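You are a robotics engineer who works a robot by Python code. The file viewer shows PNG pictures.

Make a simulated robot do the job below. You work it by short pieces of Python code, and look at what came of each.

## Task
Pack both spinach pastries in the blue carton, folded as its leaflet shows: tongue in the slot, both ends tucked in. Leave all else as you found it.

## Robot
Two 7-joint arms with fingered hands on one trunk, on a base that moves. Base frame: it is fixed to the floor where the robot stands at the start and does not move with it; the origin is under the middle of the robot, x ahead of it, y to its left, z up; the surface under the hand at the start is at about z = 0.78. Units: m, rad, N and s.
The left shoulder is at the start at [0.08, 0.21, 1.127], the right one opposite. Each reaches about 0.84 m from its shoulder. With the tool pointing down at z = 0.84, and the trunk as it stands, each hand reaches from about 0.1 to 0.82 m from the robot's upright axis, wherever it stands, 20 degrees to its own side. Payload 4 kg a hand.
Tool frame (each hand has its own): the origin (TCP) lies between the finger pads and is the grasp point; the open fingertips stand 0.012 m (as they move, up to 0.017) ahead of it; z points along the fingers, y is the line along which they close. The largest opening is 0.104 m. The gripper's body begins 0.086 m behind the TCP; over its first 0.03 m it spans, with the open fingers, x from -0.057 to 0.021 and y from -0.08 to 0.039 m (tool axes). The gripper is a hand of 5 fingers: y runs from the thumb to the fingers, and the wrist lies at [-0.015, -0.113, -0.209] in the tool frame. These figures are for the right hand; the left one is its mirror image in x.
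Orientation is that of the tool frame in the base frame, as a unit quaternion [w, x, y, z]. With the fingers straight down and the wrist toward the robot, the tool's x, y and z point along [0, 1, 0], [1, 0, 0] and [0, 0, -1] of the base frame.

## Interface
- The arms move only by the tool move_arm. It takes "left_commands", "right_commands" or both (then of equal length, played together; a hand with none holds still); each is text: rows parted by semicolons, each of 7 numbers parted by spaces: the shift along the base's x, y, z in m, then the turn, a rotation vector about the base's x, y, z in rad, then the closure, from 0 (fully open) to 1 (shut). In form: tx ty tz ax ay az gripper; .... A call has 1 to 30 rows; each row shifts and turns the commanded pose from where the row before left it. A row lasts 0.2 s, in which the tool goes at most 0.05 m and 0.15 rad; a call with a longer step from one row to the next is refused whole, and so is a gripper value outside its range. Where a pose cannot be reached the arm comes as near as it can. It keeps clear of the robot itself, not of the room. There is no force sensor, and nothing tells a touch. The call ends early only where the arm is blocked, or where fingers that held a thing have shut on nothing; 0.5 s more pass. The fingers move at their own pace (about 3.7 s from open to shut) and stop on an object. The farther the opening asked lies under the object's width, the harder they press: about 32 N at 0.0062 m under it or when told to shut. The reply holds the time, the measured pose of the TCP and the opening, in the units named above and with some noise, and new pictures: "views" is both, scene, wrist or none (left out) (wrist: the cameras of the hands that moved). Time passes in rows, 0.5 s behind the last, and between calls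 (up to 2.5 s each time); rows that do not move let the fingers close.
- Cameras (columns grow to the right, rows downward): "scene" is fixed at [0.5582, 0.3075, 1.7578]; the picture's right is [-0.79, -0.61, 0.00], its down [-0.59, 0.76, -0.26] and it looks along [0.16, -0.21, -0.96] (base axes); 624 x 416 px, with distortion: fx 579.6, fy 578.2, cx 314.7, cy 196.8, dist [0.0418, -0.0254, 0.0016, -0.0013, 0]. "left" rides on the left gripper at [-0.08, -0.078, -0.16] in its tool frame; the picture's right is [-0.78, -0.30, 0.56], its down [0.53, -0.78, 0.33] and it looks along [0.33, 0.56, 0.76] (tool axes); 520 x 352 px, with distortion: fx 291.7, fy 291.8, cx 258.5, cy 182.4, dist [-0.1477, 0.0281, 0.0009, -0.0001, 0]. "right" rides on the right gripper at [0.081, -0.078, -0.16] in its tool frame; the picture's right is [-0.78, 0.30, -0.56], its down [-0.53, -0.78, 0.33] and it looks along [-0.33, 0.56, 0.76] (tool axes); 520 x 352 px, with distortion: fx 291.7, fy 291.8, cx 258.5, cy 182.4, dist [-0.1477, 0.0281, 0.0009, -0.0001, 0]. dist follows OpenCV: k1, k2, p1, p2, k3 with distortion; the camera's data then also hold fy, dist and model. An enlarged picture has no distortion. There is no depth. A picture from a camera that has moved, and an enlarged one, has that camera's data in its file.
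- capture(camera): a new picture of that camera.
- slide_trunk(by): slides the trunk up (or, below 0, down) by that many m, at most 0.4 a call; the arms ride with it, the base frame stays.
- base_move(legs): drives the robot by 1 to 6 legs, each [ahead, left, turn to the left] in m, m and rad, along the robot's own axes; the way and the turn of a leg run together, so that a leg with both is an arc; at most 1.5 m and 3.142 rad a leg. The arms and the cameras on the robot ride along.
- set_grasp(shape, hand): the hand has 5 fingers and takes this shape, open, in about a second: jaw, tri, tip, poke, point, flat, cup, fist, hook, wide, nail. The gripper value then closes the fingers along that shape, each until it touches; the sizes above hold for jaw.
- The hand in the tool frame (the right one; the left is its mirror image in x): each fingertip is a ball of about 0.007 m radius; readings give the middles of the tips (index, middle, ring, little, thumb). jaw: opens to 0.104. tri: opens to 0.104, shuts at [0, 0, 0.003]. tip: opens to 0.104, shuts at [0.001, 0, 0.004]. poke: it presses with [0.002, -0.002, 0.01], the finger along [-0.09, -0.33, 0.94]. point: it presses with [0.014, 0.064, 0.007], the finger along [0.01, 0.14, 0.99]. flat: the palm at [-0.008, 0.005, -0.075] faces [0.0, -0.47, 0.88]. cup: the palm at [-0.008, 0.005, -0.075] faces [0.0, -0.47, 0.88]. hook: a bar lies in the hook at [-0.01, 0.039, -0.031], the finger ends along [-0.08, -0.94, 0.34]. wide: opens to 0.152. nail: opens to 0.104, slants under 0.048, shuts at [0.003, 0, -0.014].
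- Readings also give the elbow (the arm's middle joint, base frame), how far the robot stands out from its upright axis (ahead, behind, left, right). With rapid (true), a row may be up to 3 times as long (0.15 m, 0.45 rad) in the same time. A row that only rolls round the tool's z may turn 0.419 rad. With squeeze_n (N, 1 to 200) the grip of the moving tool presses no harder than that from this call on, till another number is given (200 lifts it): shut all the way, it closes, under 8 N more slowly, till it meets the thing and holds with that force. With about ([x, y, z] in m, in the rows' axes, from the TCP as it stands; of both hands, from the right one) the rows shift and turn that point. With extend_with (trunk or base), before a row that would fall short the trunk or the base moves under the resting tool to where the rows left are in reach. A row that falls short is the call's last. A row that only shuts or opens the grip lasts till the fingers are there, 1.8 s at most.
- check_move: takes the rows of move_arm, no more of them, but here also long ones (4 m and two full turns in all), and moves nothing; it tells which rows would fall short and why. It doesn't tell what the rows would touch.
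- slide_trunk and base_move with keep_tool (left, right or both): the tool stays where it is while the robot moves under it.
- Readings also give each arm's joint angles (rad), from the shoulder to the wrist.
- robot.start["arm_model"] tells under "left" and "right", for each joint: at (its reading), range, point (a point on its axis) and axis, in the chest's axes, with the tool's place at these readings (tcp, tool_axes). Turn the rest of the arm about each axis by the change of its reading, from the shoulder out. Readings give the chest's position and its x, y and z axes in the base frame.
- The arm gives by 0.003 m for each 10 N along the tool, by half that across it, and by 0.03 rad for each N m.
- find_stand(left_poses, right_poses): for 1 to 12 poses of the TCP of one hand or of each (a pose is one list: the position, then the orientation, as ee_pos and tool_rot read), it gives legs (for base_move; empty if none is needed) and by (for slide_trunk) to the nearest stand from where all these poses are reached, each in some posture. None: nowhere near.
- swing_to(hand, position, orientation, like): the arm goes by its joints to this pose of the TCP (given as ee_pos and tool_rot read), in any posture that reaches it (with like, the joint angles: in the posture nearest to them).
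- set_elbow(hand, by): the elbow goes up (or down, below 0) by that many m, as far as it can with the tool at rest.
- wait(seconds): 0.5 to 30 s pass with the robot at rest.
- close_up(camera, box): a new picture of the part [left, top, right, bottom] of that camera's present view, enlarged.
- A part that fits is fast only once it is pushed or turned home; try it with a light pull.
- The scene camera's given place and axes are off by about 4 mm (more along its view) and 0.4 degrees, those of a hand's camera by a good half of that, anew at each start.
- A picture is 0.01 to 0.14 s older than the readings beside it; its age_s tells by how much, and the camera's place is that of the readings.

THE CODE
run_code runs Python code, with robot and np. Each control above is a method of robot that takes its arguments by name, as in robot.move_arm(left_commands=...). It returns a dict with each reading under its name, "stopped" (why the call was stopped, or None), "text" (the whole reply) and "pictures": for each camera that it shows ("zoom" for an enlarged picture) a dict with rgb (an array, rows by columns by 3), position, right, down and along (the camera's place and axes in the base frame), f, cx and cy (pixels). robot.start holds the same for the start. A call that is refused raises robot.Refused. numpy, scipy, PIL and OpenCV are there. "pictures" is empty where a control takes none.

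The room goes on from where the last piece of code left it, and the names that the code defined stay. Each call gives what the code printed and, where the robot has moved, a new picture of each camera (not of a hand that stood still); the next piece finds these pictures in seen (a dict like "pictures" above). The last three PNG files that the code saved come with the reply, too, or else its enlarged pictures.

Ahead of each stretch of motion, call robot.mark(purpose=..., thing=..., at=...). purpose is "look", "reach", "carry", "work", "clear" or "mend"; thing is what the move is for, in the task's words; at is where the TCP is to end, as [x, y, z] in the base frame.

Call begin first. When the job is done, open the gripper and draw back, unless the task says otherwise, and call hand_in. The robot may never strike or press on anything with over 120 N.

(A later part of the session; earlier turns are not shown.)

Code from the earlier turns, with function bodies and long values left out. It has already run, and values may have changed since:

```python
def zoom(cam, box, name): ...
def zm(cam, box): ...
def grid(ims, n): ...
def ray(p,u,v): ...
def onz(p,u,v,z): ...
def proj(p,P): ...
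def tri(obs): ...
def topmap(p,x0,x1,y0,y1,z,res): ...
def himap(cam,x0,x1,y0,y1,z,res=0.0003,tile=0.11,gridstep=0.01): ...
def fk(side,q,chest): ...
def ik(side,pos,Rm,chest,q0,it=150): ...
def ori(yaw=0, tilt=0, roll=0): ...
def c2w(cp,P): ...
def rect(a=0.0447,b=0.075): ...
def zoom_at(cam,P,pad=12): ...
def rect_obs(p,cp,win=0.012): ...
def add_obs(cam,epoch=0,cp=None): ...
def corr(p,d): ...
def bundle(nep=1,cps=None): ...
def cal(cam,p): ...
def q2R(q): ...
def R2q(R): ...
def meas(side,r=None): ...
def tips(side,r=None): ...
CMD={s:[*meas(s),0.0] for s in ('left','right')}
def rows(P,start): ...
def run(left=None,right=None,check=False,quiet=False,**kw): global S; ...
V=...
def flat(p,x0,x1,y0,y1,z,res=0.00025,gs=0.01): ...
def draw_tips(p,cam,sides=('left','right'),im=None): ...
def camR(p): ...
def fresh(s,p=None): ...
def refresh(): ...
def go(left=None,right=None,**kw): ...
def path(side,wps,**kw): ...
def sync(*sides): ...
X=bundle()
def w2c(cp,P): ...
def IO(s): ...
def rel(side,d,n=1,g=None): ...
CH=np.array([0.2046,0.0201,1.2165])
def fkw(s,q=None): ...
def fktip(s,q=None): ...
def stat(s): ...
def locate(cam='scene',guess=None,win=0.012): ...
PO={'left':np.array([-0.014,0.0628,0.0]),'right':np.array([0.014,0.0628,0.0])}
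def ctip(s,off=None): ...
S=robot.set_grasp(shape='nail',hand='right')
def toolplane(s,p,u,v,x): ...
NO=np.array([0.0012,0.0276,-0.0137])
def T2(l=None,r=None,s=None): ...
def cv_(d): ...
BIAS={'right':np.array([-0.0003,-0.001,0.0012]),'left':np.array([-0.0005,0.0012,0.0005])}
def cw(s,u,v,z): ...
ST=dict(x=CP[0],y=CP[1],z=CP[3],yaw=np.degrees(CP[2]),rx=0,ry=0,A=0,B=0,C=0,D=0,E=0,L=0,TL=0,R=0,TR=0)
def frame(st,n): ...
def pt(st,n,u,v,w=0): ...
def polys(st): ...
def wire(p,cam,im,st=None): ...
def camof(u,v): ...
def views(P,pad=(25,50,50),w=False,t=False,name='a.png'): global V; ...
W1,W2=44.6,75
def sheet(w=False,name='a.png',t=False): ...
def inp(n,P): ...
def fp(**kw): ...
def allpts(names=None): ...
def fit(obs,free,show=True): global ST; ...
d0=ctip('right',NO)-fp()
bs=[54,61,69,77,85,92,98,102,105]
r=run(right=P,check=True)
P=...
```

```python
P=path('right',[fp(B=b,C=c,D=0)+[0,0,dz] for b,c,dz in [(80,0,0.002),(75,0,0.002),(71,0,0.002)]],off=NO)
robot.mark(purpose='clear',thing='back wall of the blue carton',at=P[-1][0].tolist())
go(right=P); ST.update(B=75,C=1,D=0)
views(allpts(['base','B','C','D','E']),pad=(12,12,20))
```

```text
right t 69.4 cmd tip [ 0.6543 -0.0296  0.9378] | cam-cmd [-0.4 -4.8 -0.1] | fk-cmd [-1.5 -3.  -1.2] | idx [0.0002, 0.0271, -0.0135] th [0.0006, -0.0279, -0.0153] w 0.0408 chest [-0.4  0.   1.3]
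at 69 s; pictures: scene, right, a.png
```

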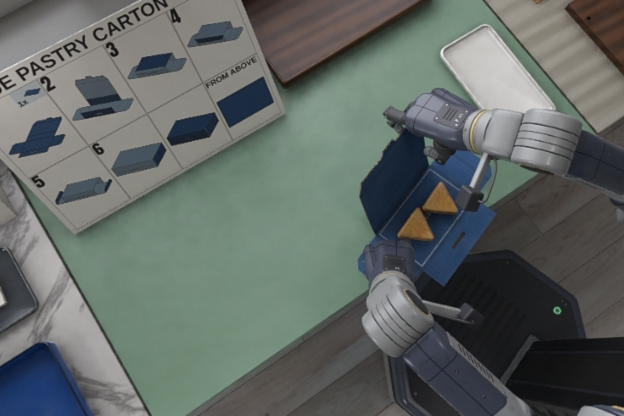

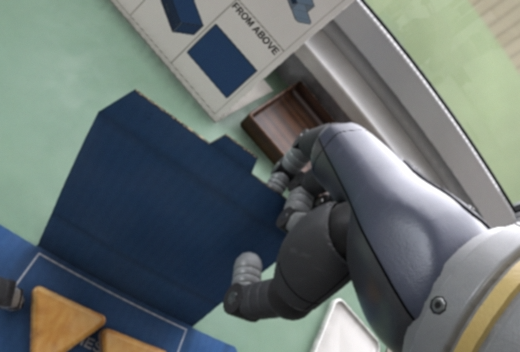

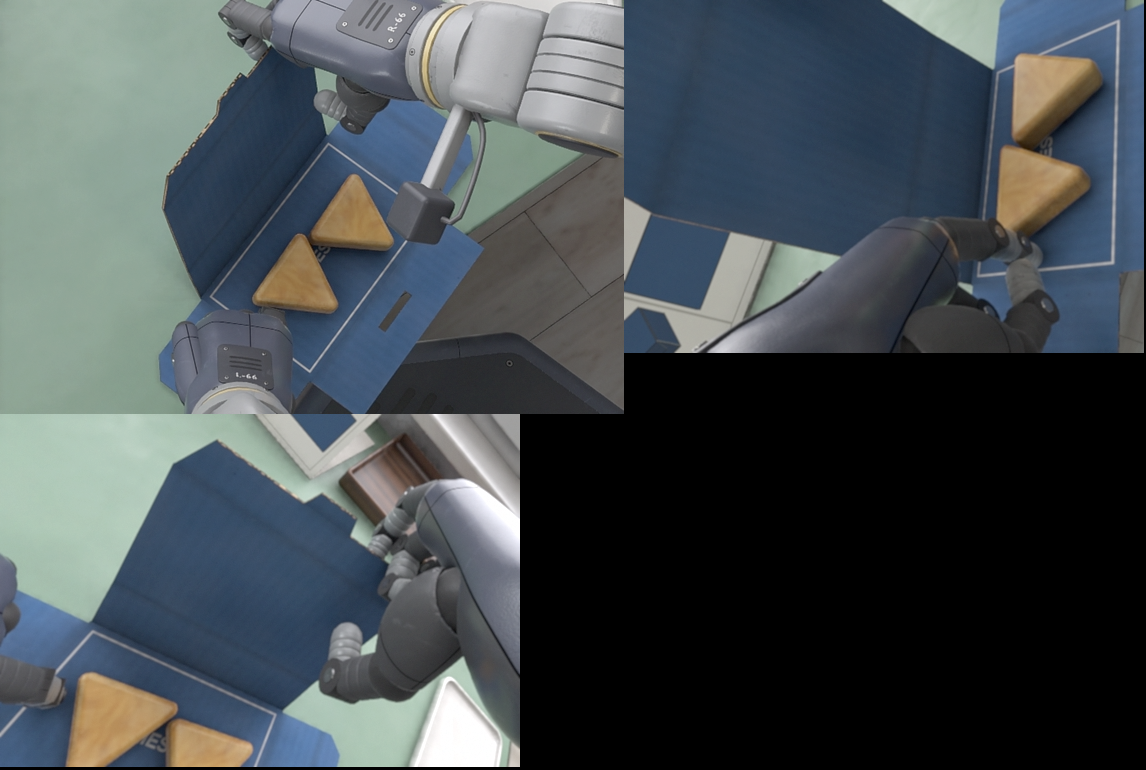

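```python
fit([('base',W1,W2,211,299),('base',W1,-W2,329,144),('base',-W1,W2,309,372),('D',224.3,68.4,169,177),('C',198.3,80,164,209),('B',95.9,80,189,273),
('base',W1,W2,978,277),('base',W1,-W2,997,73),('base',-W1,W2,1114,263),('base',-W1,-W2,1118,21),('C',198.3,80,651,213),('B',95.9,-80,932,31),
('D',224.3,68.4,217,440),('C',198.3,80,173,465),('E',235.3,12,322,493),('E',235.3,-12,356,520),('base',W1,W2,93,631),('base',W1,-W2,276,714)],['x','y','yaw','B','C','D'],show=False)
print(inp('D',tips('right')[[0,4]]),inp('base',tips('left')[[0,4]]))
views(tips('right')[0],pad=(20,30,40))
```

```text
x=0.5427(0.00038)  y=0.007432(0.00033)  yaw=-0.2255(0.17)  B=69.35(0.85)  C=2.323(1.2)  D=0.437(2) | res mm [1.3 0.3 0.7 0.8 0.4 0.4 0.5 0.4 0.4 0.1 0.5 1.  0.7 0.3 0.3 0.6 0.5 0.5] cam [ 0.8 -0.3  0.4 -0.7  3.5  3.3 -2.  -0.2 -1.3  0.7 -1.2  1.1]
[[218.5 -41.4  -7.9]
 [196.1 -42.7  42.4]] [[  1.5  68.3   7.1]
 [-14.7  89.3  38.5]]
left no view
at 69 s; pictures: a.png
```

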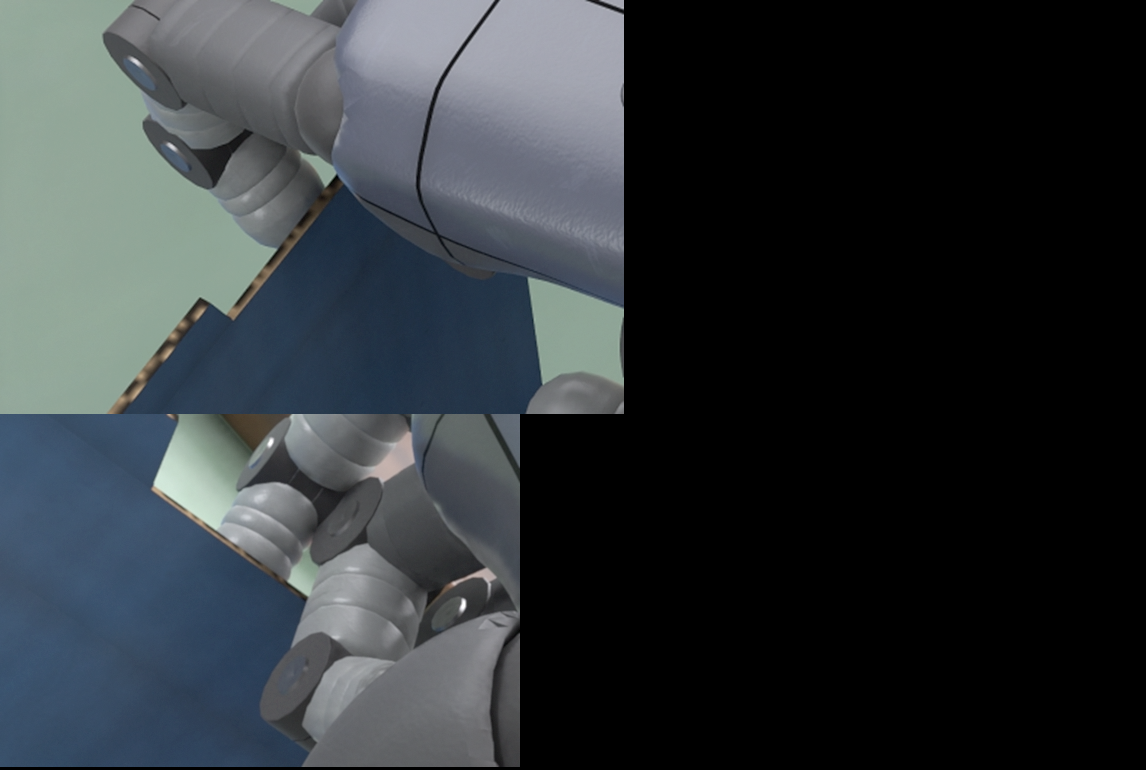

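```python
robot.mark(purpose='clear',thing='back wall of the blue carton',at=(CMD['right'][0]+[0,0,0.06]).tolist())
S=robot.slide_trunk(by=0.06); print(S['stopped'],S['chest position'])
CH[2]+=0.06
for s in CMD: CMD[s][0]=CMD[s][0]+[0,0,0.06]
S=robot.set_grasp(shape='tri',hand='right'); CMD['right'][2]=0; refresh(); stat('left'); stat('right')
ST.update(B=60,C=1,D=0)
views(allpts(['base','B','C','D','E']),pad=(12,12,20))
```

```text
None [0.2039, 0.0205, 1.2779]
left t 71.6 cmd tip [0.5437 0.0761 0.8426] | cam-cmd [ 0.2  1.  -0.1] | fk-cmd [-3.3  1.3  0. ] | idx [-0.0141, 0.0621, -0.0003] th [-0.0179, 0.0311, -0.027] w 0.0961 chest [-0.5  0.5  1.4]
right t 71.6 cmd tip [ 0.6851 -0.0213  0.9843] | cam-cmd [-1.5 -3.2 -2. ] | fk-cmd [-3.3 -2.9 -1.5] | idx [0.0074, 0.056, 0.0042] th [0.0012, -0.058, 0.0021] w 0.0996 chest [-0.5  0.5  1.4]
at 72 s; pictures: scene, right, left, a.png
```

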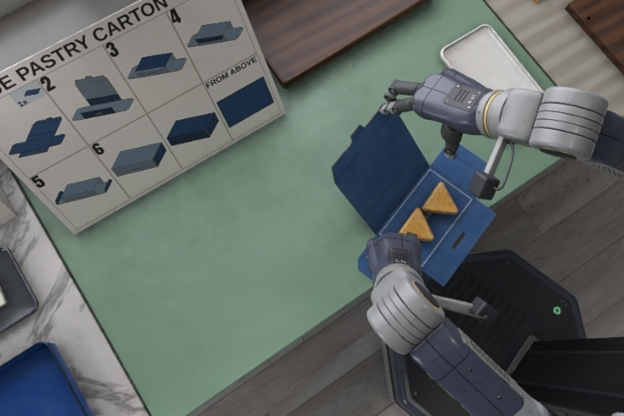

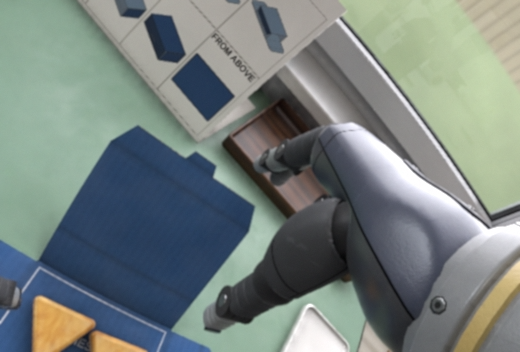

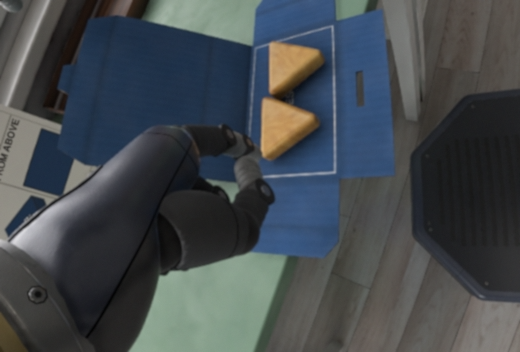

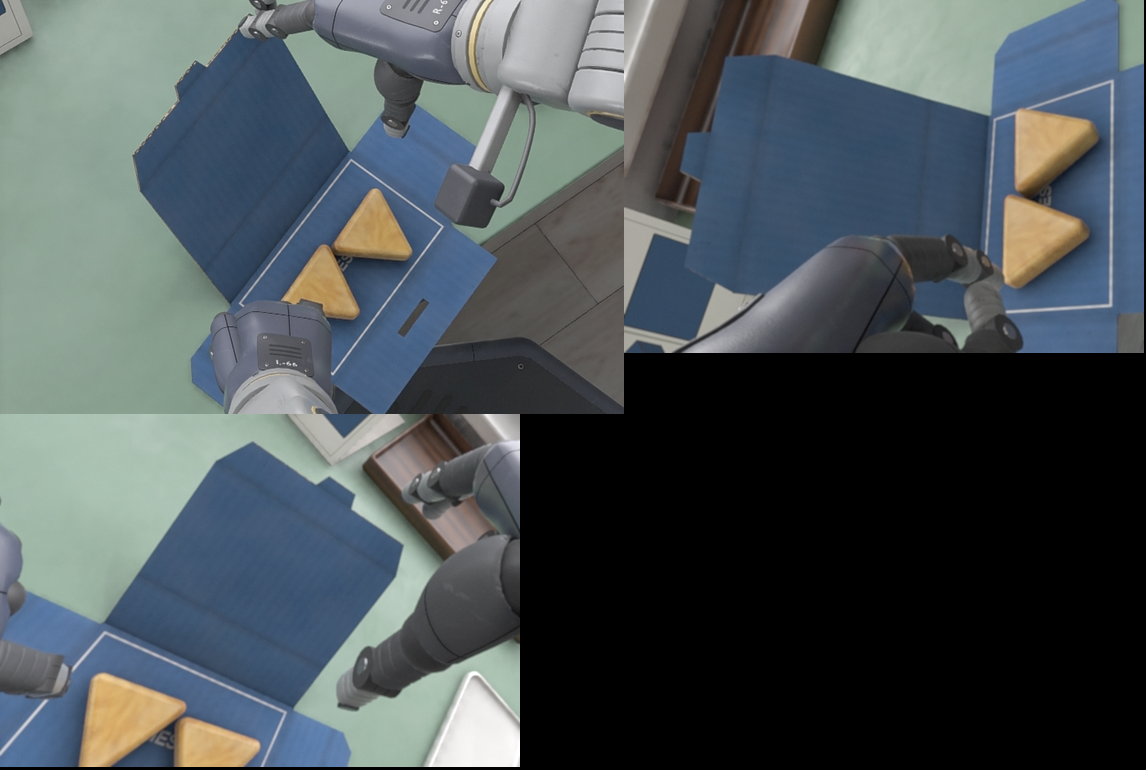

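```python
fit([('base',W1,W2,240,305),('base',W1,-W2,351,160),('base',-W1,-W2,443,227),('base',-W1,W2,333,374),('D',224.3,68.4,136,155),('C',198.3,80,141,190),('E',235.3,12,177,87),('E',235.3,-12,197,62),
('base',W1,-W2,994,119),('base',-W1,W2,1111,306),('base',-W1,-W2,1113,81),('C',198.3,80,730,291),('D',224.3,68.4,687,267),('D',224.3,-68.4,726,57),('C',198.3,-80,776,55),
('D',224.3,68.4,253,442),('C',198.3,80,216,461),('E',235.3,12,330,477),('E',235.3,-12,355,495),('D',224.3,-68.4,403,545),('C',198.3,-80,396,575),('base',W1,W2,105,633),('base',W1,-W2,286,712)],['x','y','yaw','B','C','D'],show=False)
```

```text
x=0.5423(0.00032)  y=0.007019(0.00031)  yaw=-0.408(0.13)  B=44.27(5.1)  C=8.082(7.2)  D=0.6558(2.7) | res mm [1.1 0.8 0.6 0.5 1.7 0.7 0.5 0.5 0.8 0.3 0.4 2.4 1.7 0.6 0.5 0.8 0.2 0.8 0.3 0.8 1.1 0.6 0.1] cam [ 1.9  0.7 -0.1  0.9 -1.2  0.7 -0.9  0.4 -0.8 -0.3  2.8  4.1]
at 72 s; pictures: none, as the robot has not moved
```

```python
ST.update(B=49.5,C=1,D=0); BIAS['right']=np.array([-0.001,-0.003,-0.0015]); BIAS['left']=np.array([0,0.001,0.0])
RR=ori(-0.4,22)
def lp(b,u,v=-46,w=-0.75): return pt(dict(ST,B=b[0],C=b[1]),'D',u,v,w)-BIAS['right']
PR=path('right',[(lp((49.5,1),250),RR,0.6,0.015),(lp((49.5,1),228),None,0.62,0.011),(lp((51,1),215.5),None,0.66,0.008),(lp((58,1.5),215.5),None,0.8,0.012),(lp((66,2),215.5),None,0.9,0.012),(None,None,1.0),(None,),(None,)])
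RL3=ori(-55,0); ST.update(B=66,C=2)
t0=ctip('left')
PL=path('left',[(t0+[0.01,0.01,0.06],None,None,0.015),(pt(ST,'E',262,45,20),RL3,None,0.015)],off=PO['left'])
r=run(left=PL,right=PR,check=True)
if 'every row is in reach' in r['text']:
    robot.mark(purpose='reach',thing='lip and tongue of the blue carton',at=PR[-1][0].tolist())
    go(left=PL,right=PR,squeeze_n=25); print(S['left_joint angles'],S['right_joint angles'],S['right_fingertips'])
    views(allpts(['D','E']),pad=(25,25,40))
```

```text
every row is in reach
left fingertips at the last pose, as now bent (base frame): [[0.653, 0.054, 0.984], [0.632, 0.123, 1.042], [0.644, 0.134, 1.047], [0.653, 0.142, 1.051], [0.632, 0.076, 1.011]]
right fingertips at the last pose, as now bent (base frame): [[0.706, -0.032, 0.908], [0.706, -0.049, 0.908], [0.67, -0.065, 0.986], [0.671, -0.077, 0.992], [0.601, -0.037, 0.953]]
left t 76.1 cmd tip [0.6539 0.0517 0.9845] | cam-cmd [ 0.4 -0.6 -0.9] | fk-cmd [-4.5  0.9  1.5] | idx [-0.0141, 0.0621, -0.0003] th [-0.0179, 0.0311, -0.027] w 0.0961 chest [ 2.  -0.1  1.1]
right t 76.1 cmd tip [ 0.6618 -0.0294  0.9286] | cam-cmd [-0.5 -2.  -2.4] | fk-cmd [-3.2 -0.8 -0.5] | idx [0.0074, 0.0072, 0.0038] th [0.0012, -0.0037, 0.0] w 0.0052 chest [ 2.  -0.1  1.1]
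[0.065, 0.312, -0.141, 1.965, 0.531, -1.782, -0.627] [-0.449, 0.487, 0.084, 1.611, -0.141, -1.852, 0.323] [[0.0074, 0.0072, 0.0038], [-0.0071, 0.0075, 0.0022], [-0.025, -0.0063, -0.0647], [-0.0369, -0.0066, -0.0687], [0.0012, -0.0037, 0.0]]
at 76 s; pictures: scene, right, left, a.png
```

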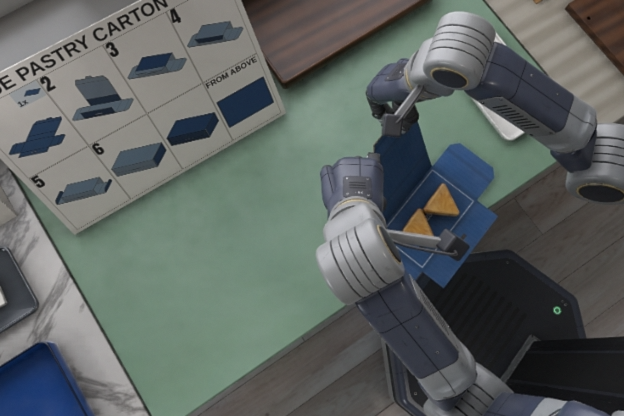

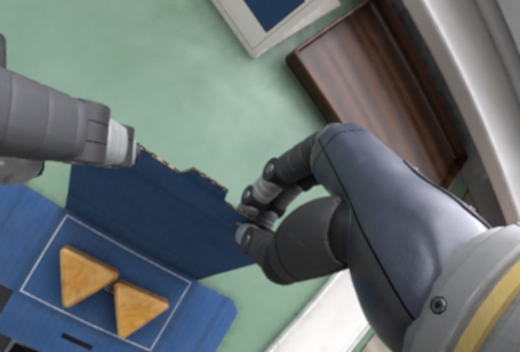

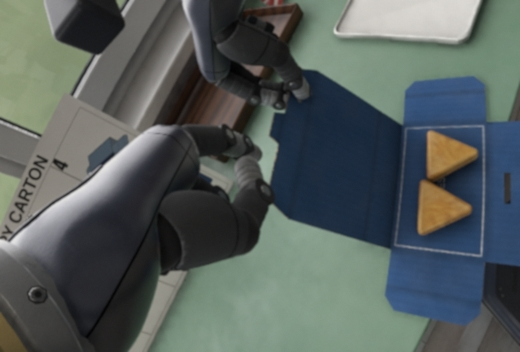

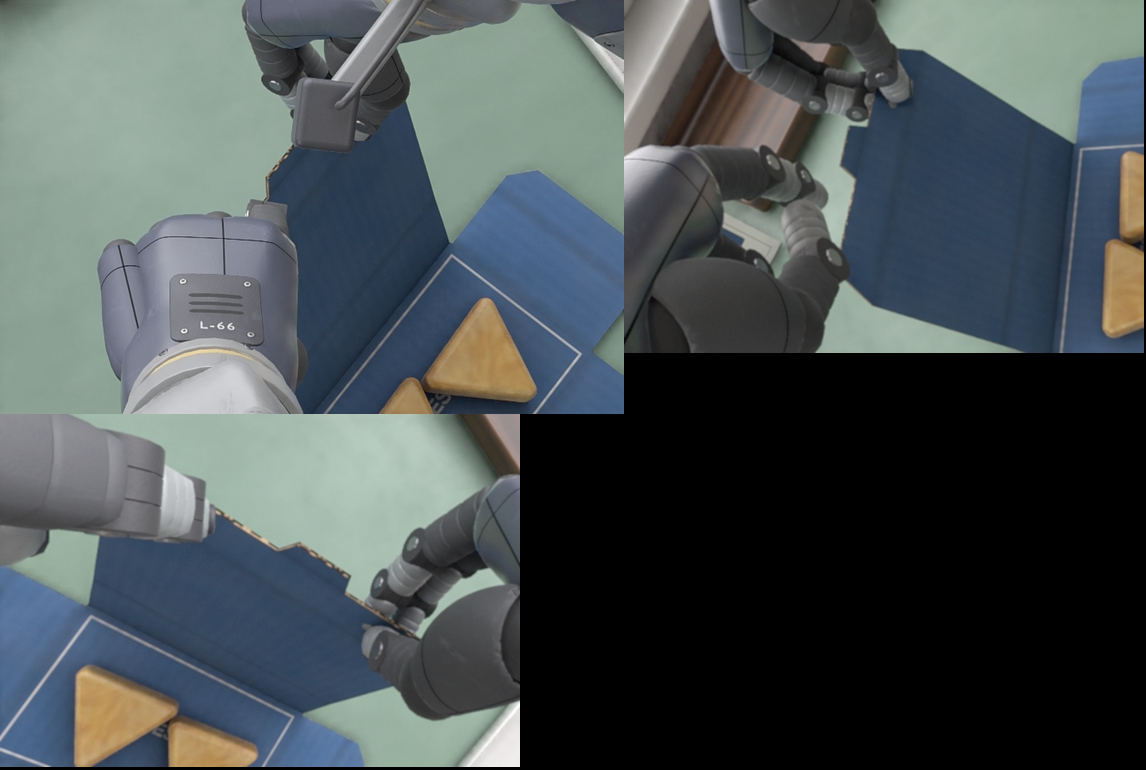

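```python
fit([('base',W1,-W2,452,255),('base',-W1,-W2,581,354),('E',235.3,12,269,178),('TR',36.3,-147,538,171),
('base',W1,-W2,1081,149),('C',198.3,80,872,306),('D',224.3,-68.4,897,49),('C',198.3,-80,923,50),('E',235.3,12,842,167),('E',235.3,-12,850,127),('D',224.3,16.2,856,178),
('E',235.3,12,299,546),('E',235.3,-12,348,578),('D',224.3,16.2,279,551),('D',224.3,-16.2,346,594),('base',W1,W2,91,616),('base',W1,-W2,293,716),('base',-W1,W2,0,751),('B',95.9,80,94,582)],['x','y','yaw','B','C','D'],show=False)
print(inp('D',tips('right')[[0,1,4]]),inp('D',tips('left')[[0,4]]))
views(pt(ST,'D',222,-20),pad=(25,36,50))
```

```text
x=0.5397(0.00046)  y=0.006909(0.00039)  yaw=-1.022(0.19)  B=64.64(0.99)  C=-0.3561(1.5)  D=0.427(1.8) | res mm [0.8 0.7 0.4 0.5 1.9 1.  5.7 1.3 1.4 1.7 1.4 0.2 1.  0.4 0.3 1.6 1.  2.3 0.2] cam [ 0.7 -2.3 -0.1 -7.7  1.2 -2.3  1.   0.8 -1.2  0.2 -2.9  8.9]
[[212.6 -36.1  -3. ]
 [214.3 -50.6  -3.2]
 [215.9 -42.4   8.1]] [[260.8  46.3  29.3]
 [275.8  68.9  60.1]]
at 76 s; pictures: a.png
```

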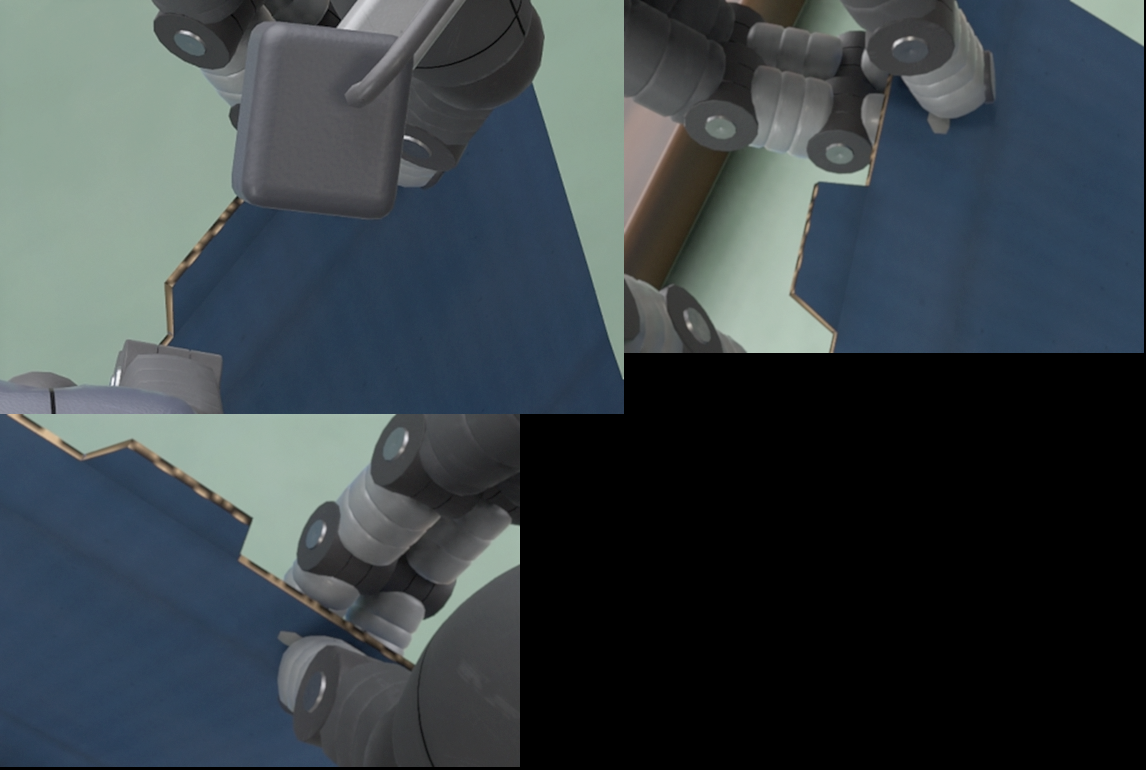

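```python
fit([('E',235.3,12,172,286),('D',224.3,16.2,173,337),('E',235.3,12,795,292),('E',235.3,-12,819,183),('D',224.3,16.2,837,331),('D',224.3,-16.2,870,186),
('E',235.3,12,131,446),('E',235.3,-12,248,523),('D',224.3,16.2,81,461),('D',224.3,-16.2,240,560)],['B','C'],show=False)
print(inp('D',tips('right')[[0,1,4]]))
def arcE(psi,r=12.3,v=1): return pt(ST,'D',224.3+r*np.cos(np.radians(psi)),v,-0.7+r*np.sin(np.radians(psi)))
RL3=ori(-55,-12)
P=path('left',[(arcE(-52,16)+[-0.004,0.012,0.026],RL3,None,0.015),(arcE(-52,16)+[0,0,0.012],None,None,0.01),(arcE(-52,16),None,None,0.006)],off=PO['left'])
r=run(left=P,check=True)
if 'every row is in reach' in r['text']:
    robot.mark(purpose='reach',thing='tongue of the blue carton',at=P[-1][0].tolist())
    go(left=P); print(inp('D',tips('left')[[0,4]]))
    views(pt(ST,'D',225,-5),pad=(25,36,50),t=True,w=True,name='b.png'); sheet()
```

```text
B=73.43(5.3)  C=-12.34(7.3) | res mm [0.5 0.3 0.2 0.1 0.3 0.1 0.  0.4 0.1 0.4] cam [ 1.6  0.2 -0.3 -0.1  2.7  0.5  0.1  0.6  0.  -0.7 -0.   0.1]
[[213.5 -36.1  -3.4]
 [215.2 -50.6  -3.6]
 [216.2 -42.4   7.8]]
every row is in reach
left fingertips at the last pose, as now bent (base frame): [[0.679, 0.008, 0.939], [0.652, 0.086, 0.982], [0.664, 0.097, 0.987], [0.672, 0.106, 0.99], [0.655, 0.035, 0.959]]
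left t 78.0 cmd tip [0.68   0.006  0.9398] | cam-cmd [ 1.2 -0.3 -1.7] | fk-cmd [-2.6  2.2  0.8] | idx [-0.0141, 0.0621, -0.0003] th [-0.0179, 0.0311, -0.027] w 0.0961 chest [ 1.9 -0.1  1.1]
[[233.1   1.3 -14.7]
 [239.2  27.9  16.1]]
at 78 s; pictures: scene, left, b.png, a.png
```

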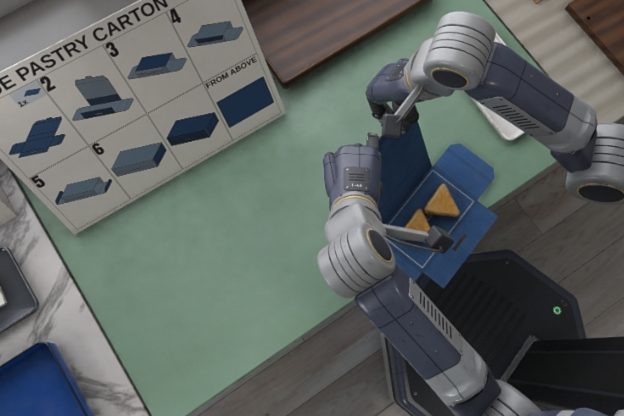

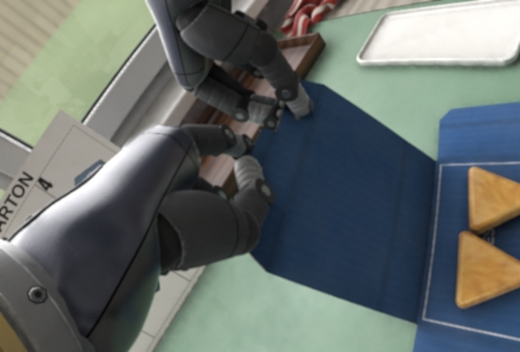

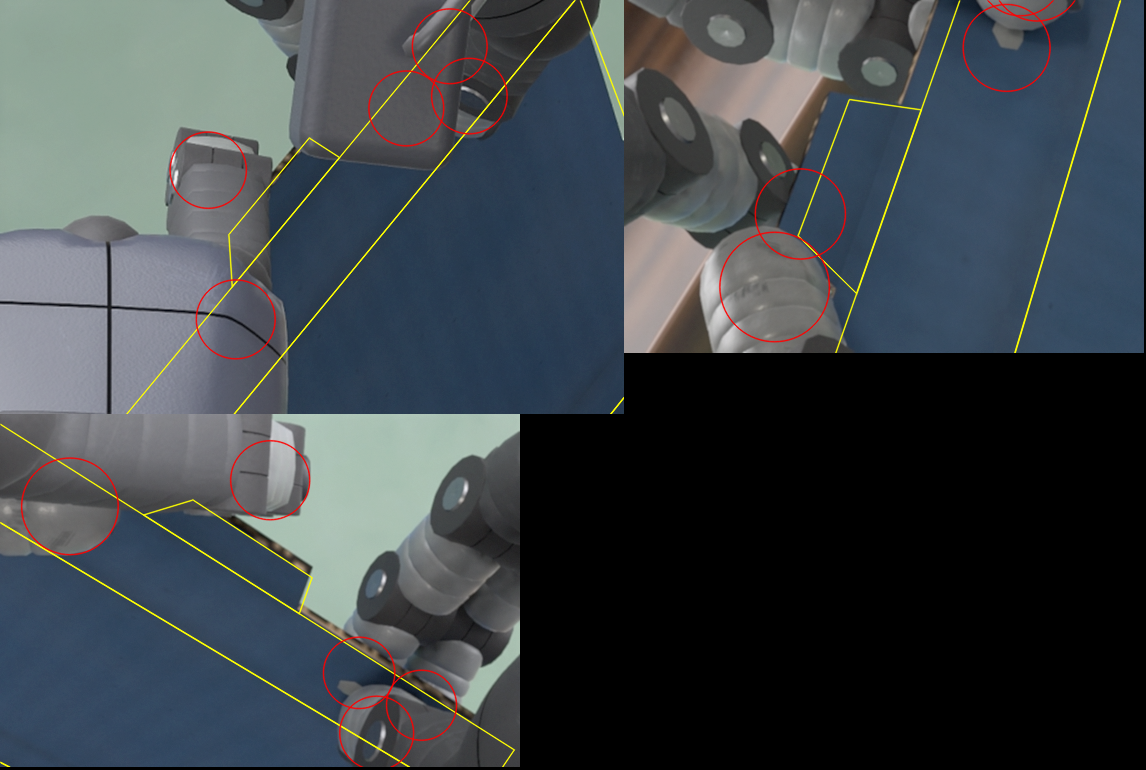

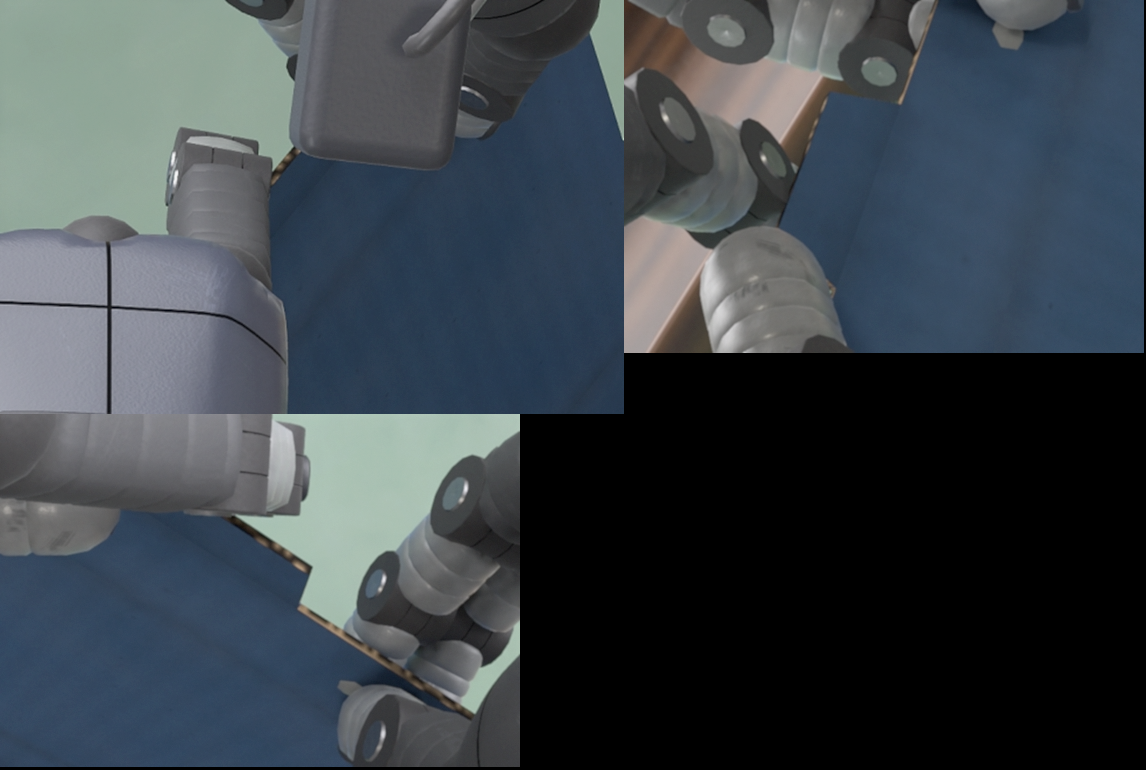

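```python
X[6:12]+=[0.001,0,0,0,0.0018,0.002]
e0=pt(ST,'D',225.0,0); ST.update(B=64.3,C=0.3,D=0.4); d=e0-pt(ST,'D',224.3,0); print(d)
P=path('left',[arcE(-44,13.2)]+[arcE(a) for a in (-32,-16,0,15,30,45)],off=PO['left'])
robot.mark(purpose='work',thing='tongue of the blue carton',at=(arcE(117)-RL3@PO['left']).tolist())
go(left=P); print(inp('D',tips('left')[[0,4]])); ST['E']=75
views(pt(ST,'D',225,-5),pad=(25,36,50),t=True,w=True,name='b.png'); sheet()
```

```text
[ 0.0005 -0.     -0.0003]
left t 79.8 cmd tip [0.6614 0.0066 0.9495] | cam-cmd [0.8 2.4 0.3] | fk-cmd [-2.5  2.5  1.4] | idx [-0.0127, 0.0627, 0.0] th [-0.0179, 0.0311, -0.027] w 0.0961 chest [1.6 0.  1.1]
[[234.    4.3   6.5]
 [241.3  30.4  38.5]]
at 80 s; pictures: scene, left, b.png, a.png
```

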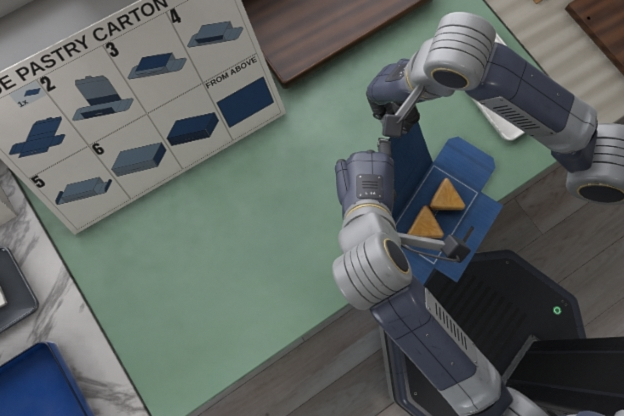

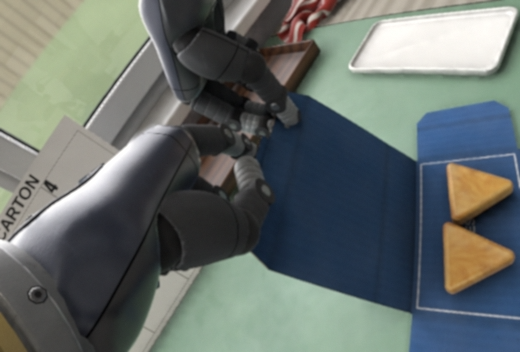

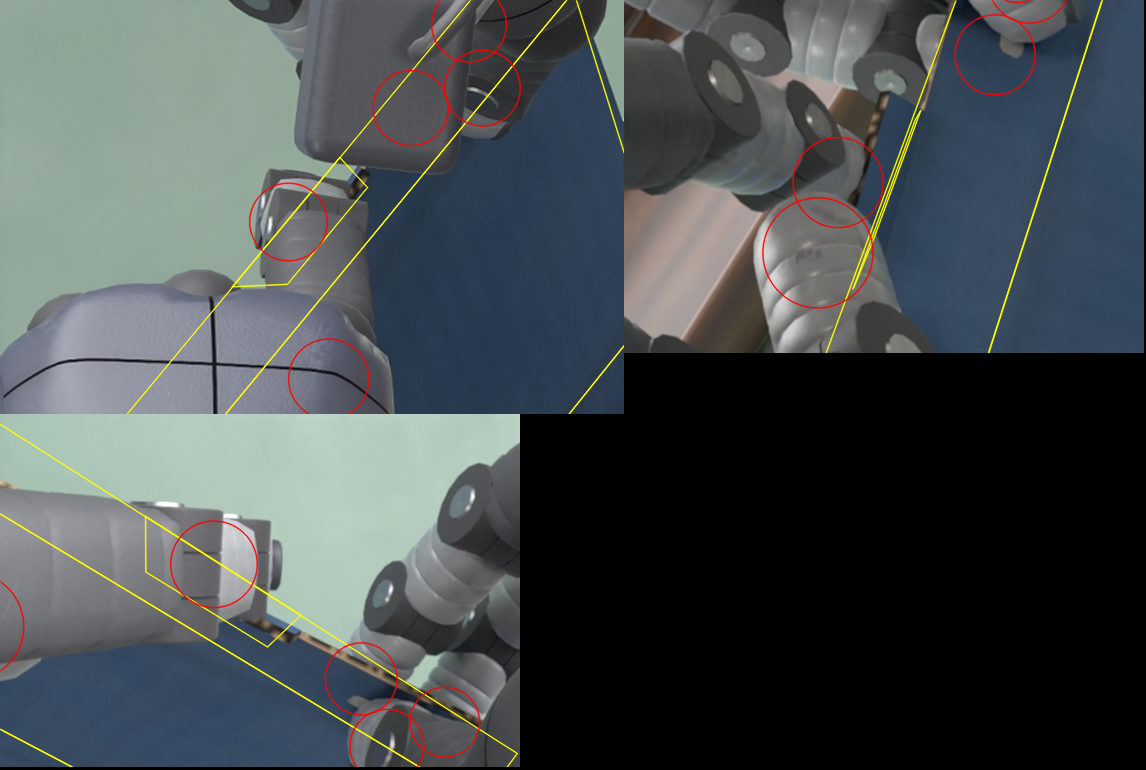

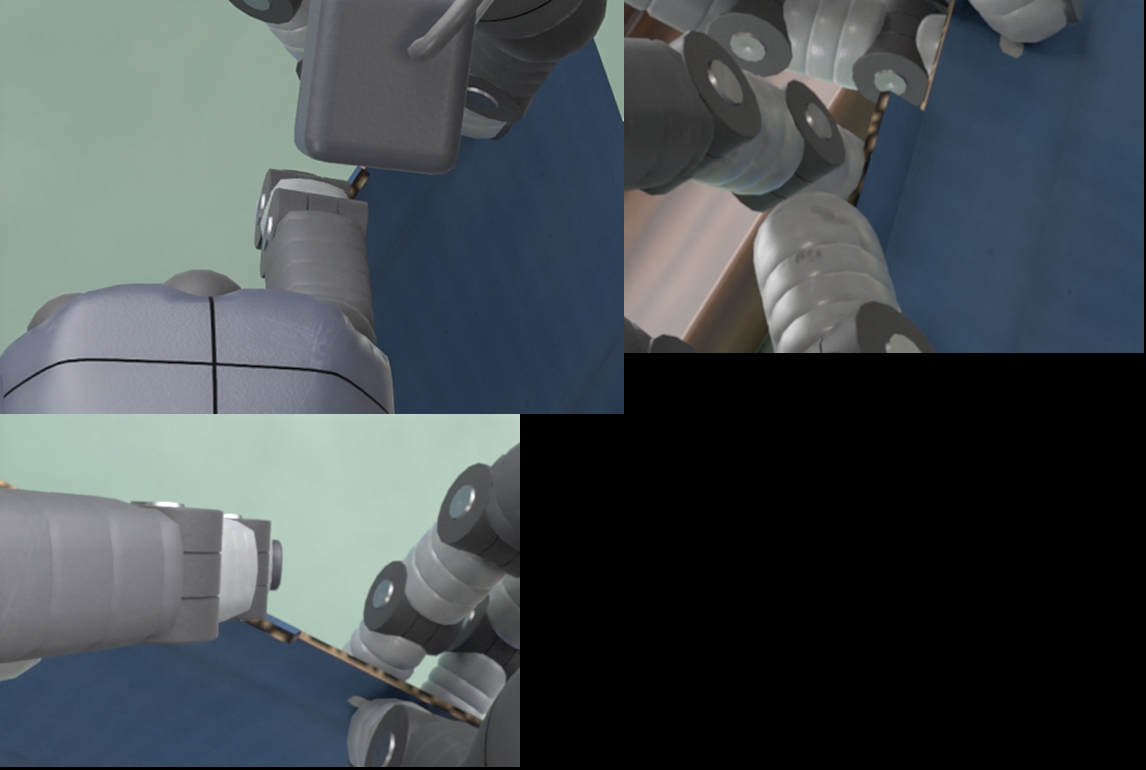

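```python
print(T2((884,93),(292,641),(368,170)),T2((923,110),(299,637)))
Vclose=V
views(allpts(),pad=(12,12,20))
```

```text
(array([118. , -12.4, 169.6]), array([1.1, 1.1, 1. ])) (array([120.9, -16.9, 158.1]), array([0.6, 0.6]))
at 80 s; pictures: a.png
```

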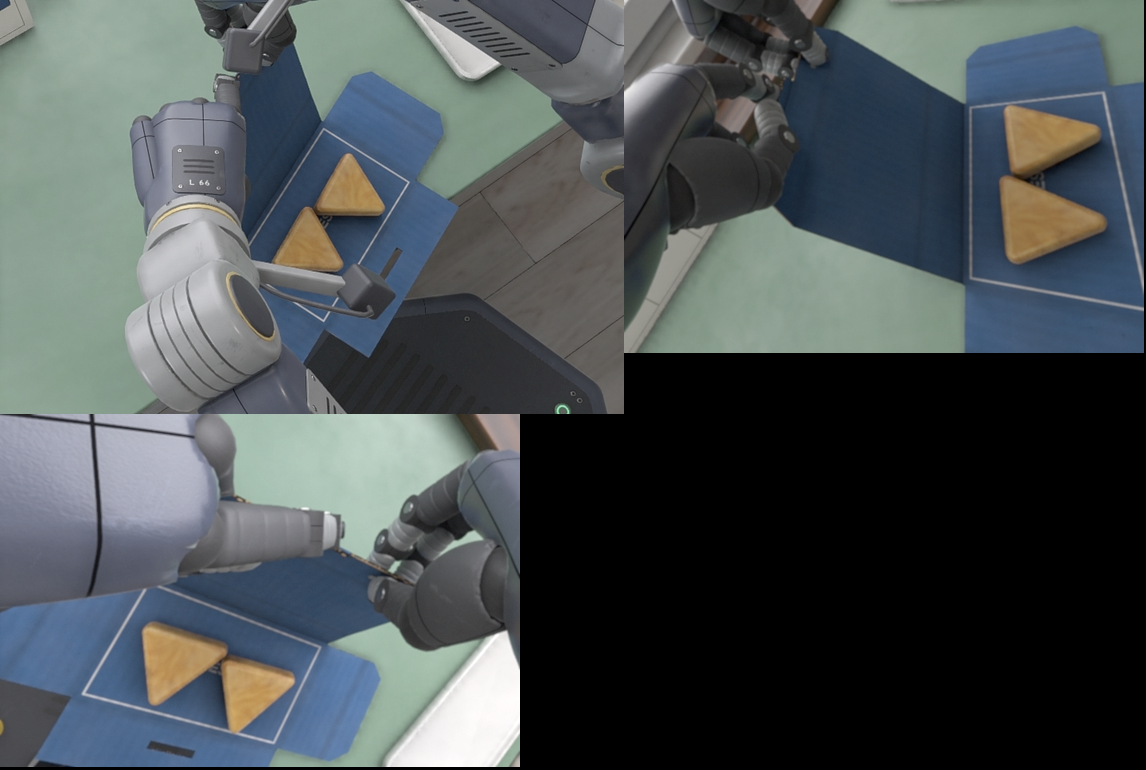

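```python
fit([('base',W1,-W2,323,129),('base',-W1,-W2,409,180),('base',-W1,W2,325,320),('A',-93.4,80,369,356),('A',-93.4,-80,458,204),('TR',36.3,-147,373,72),
('base',W1,-W2,970,108),('base',W1,W2,970,278),('base',-W1,-W2,1105,93),('C',198.3,80,794,226),('C',198.3,-80,835,28),('B',95.9,80,926,268),
('base',W1,-W2,321,647),('base',-W1,W2,83,694),('base',-W1,-W2,274,743)],['x','y','z','yaw','rx','ry','B','C'],show=False)
V=Vclose
fit([('E',235.3,-12,369,172),('E',235.3,-12,888,94),('D',224.3,-16.2,926,111),('E',235.3,-12,290,644),('D',224.3,-16.2,298,639)],['D','E'])
print(inp('D',tips('left')[[0,4]]),inp('D',tips('right')[[0,1,4]]),S['right_fingertips'])
```

```text
x=0.5358(0.00033)  y=-0.005779(0.00057)  z=0.7829(0.0014)  yaw=4.546(0.16)  rx=-0.235(0.3)  ry=-1.879(0.66)  B=71.03(1.4)  C=-11.86(1.8) | res mm [1.4 0.9 0.7 0.6 2.  2.2 1.1 0.5 1.3 1.1 2.  1.  0.3 0.1 0.3] cam [ 0.5 -0.5  2.7 -0.9 -1.5 -2.4 -1.  -0.   0.3  1.3 -2.1 -0.3]
D=7.271(2.2)  E=32.36(5.3) | res mm [0.9 0.3 0.3 0.2 0.1] cam [-0.2 -1.5 -0.2  2.  -0.4 -0.  -0.7  0.4 -0.1 -0.4 -0.7  0. ]
[[233.6   4.1  -1.8]
 [243.9  32.5  27.3]] [[211.2 -35.9  -5.3]
 [211.8 -55.8  -4.6]
 [213.8 -43.9   6. ]] [[0.0084, 0.0059, 0.0032], [-0.0115, 0.0068, 0.002], [-0.0251, -0.005, -0.0648], [-0.0365, -0.0051, -0.0701], [-0.0004, -0.0048, 0.0005]]
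at 80 s; pictures: b.png
```

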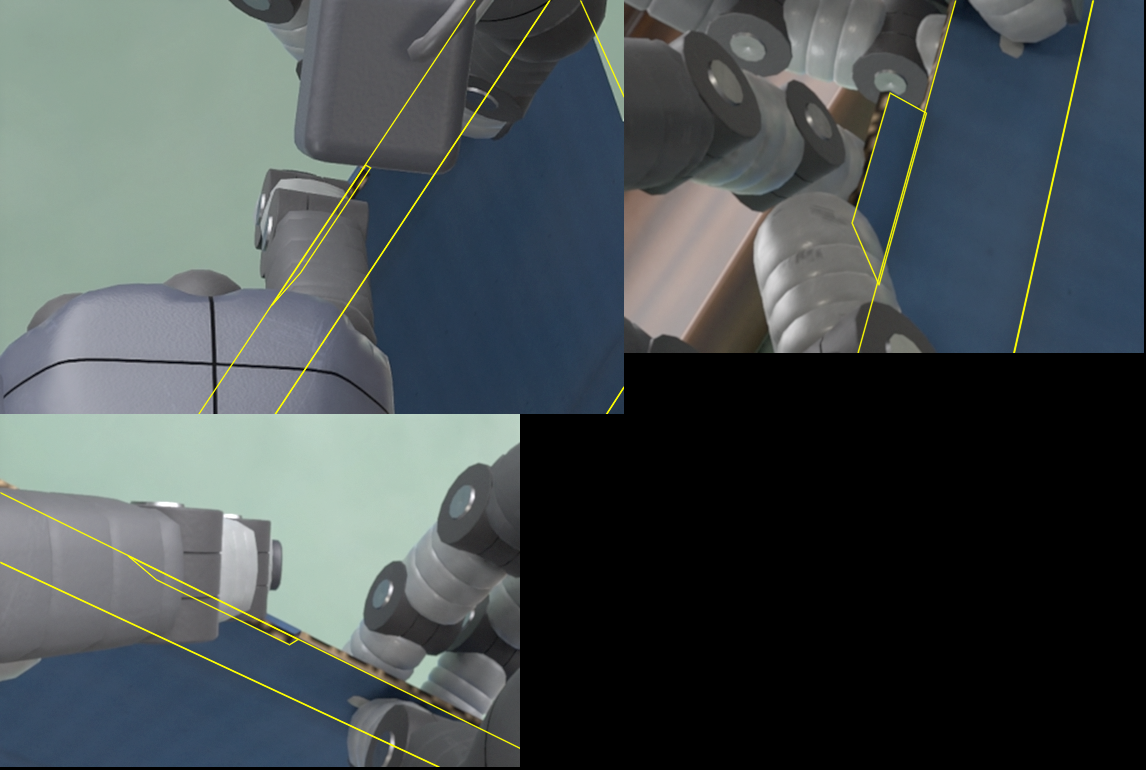

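```python
ST0=dict(ST,x=0.5397,y=0.006909,yaw=-1.022,z=0.7812,rx=0,ry=0,B=64.3,C=0.3,D=0.4)
def eP(a,w,v=0): return pt(ST0,'D',224.3+a,v,-0.7+w)
P=path('left',[eP(11.5,10),eP(11.5,13,-1),eP(9.5,15.5,-2),eP(6.5,16.5,-2),eP(3.5,16,-2)],off=PO['left'])
go(left=P); ST['E']=100
views(allpts(),pad=(12,12,20),name='b.png'); Vall=V
views(pt(ST,'D',225,-5),pad=(25,36,50))
```

```text
left t 81.1 cmd tip [0.6512 0.0031 0.9476] | cam-cmd [2.2 0.9 1.3] | fk-cmd [-1.   2.9  2.9] | idx [-0.0141, 0.0624, 0.0002] th [-0.0179, 0.0311, -0.027] w 0.0004 chest [ 1.7 -0.1  1.1]
at 81 s; pictures: scene, left, b.png, a.png
```

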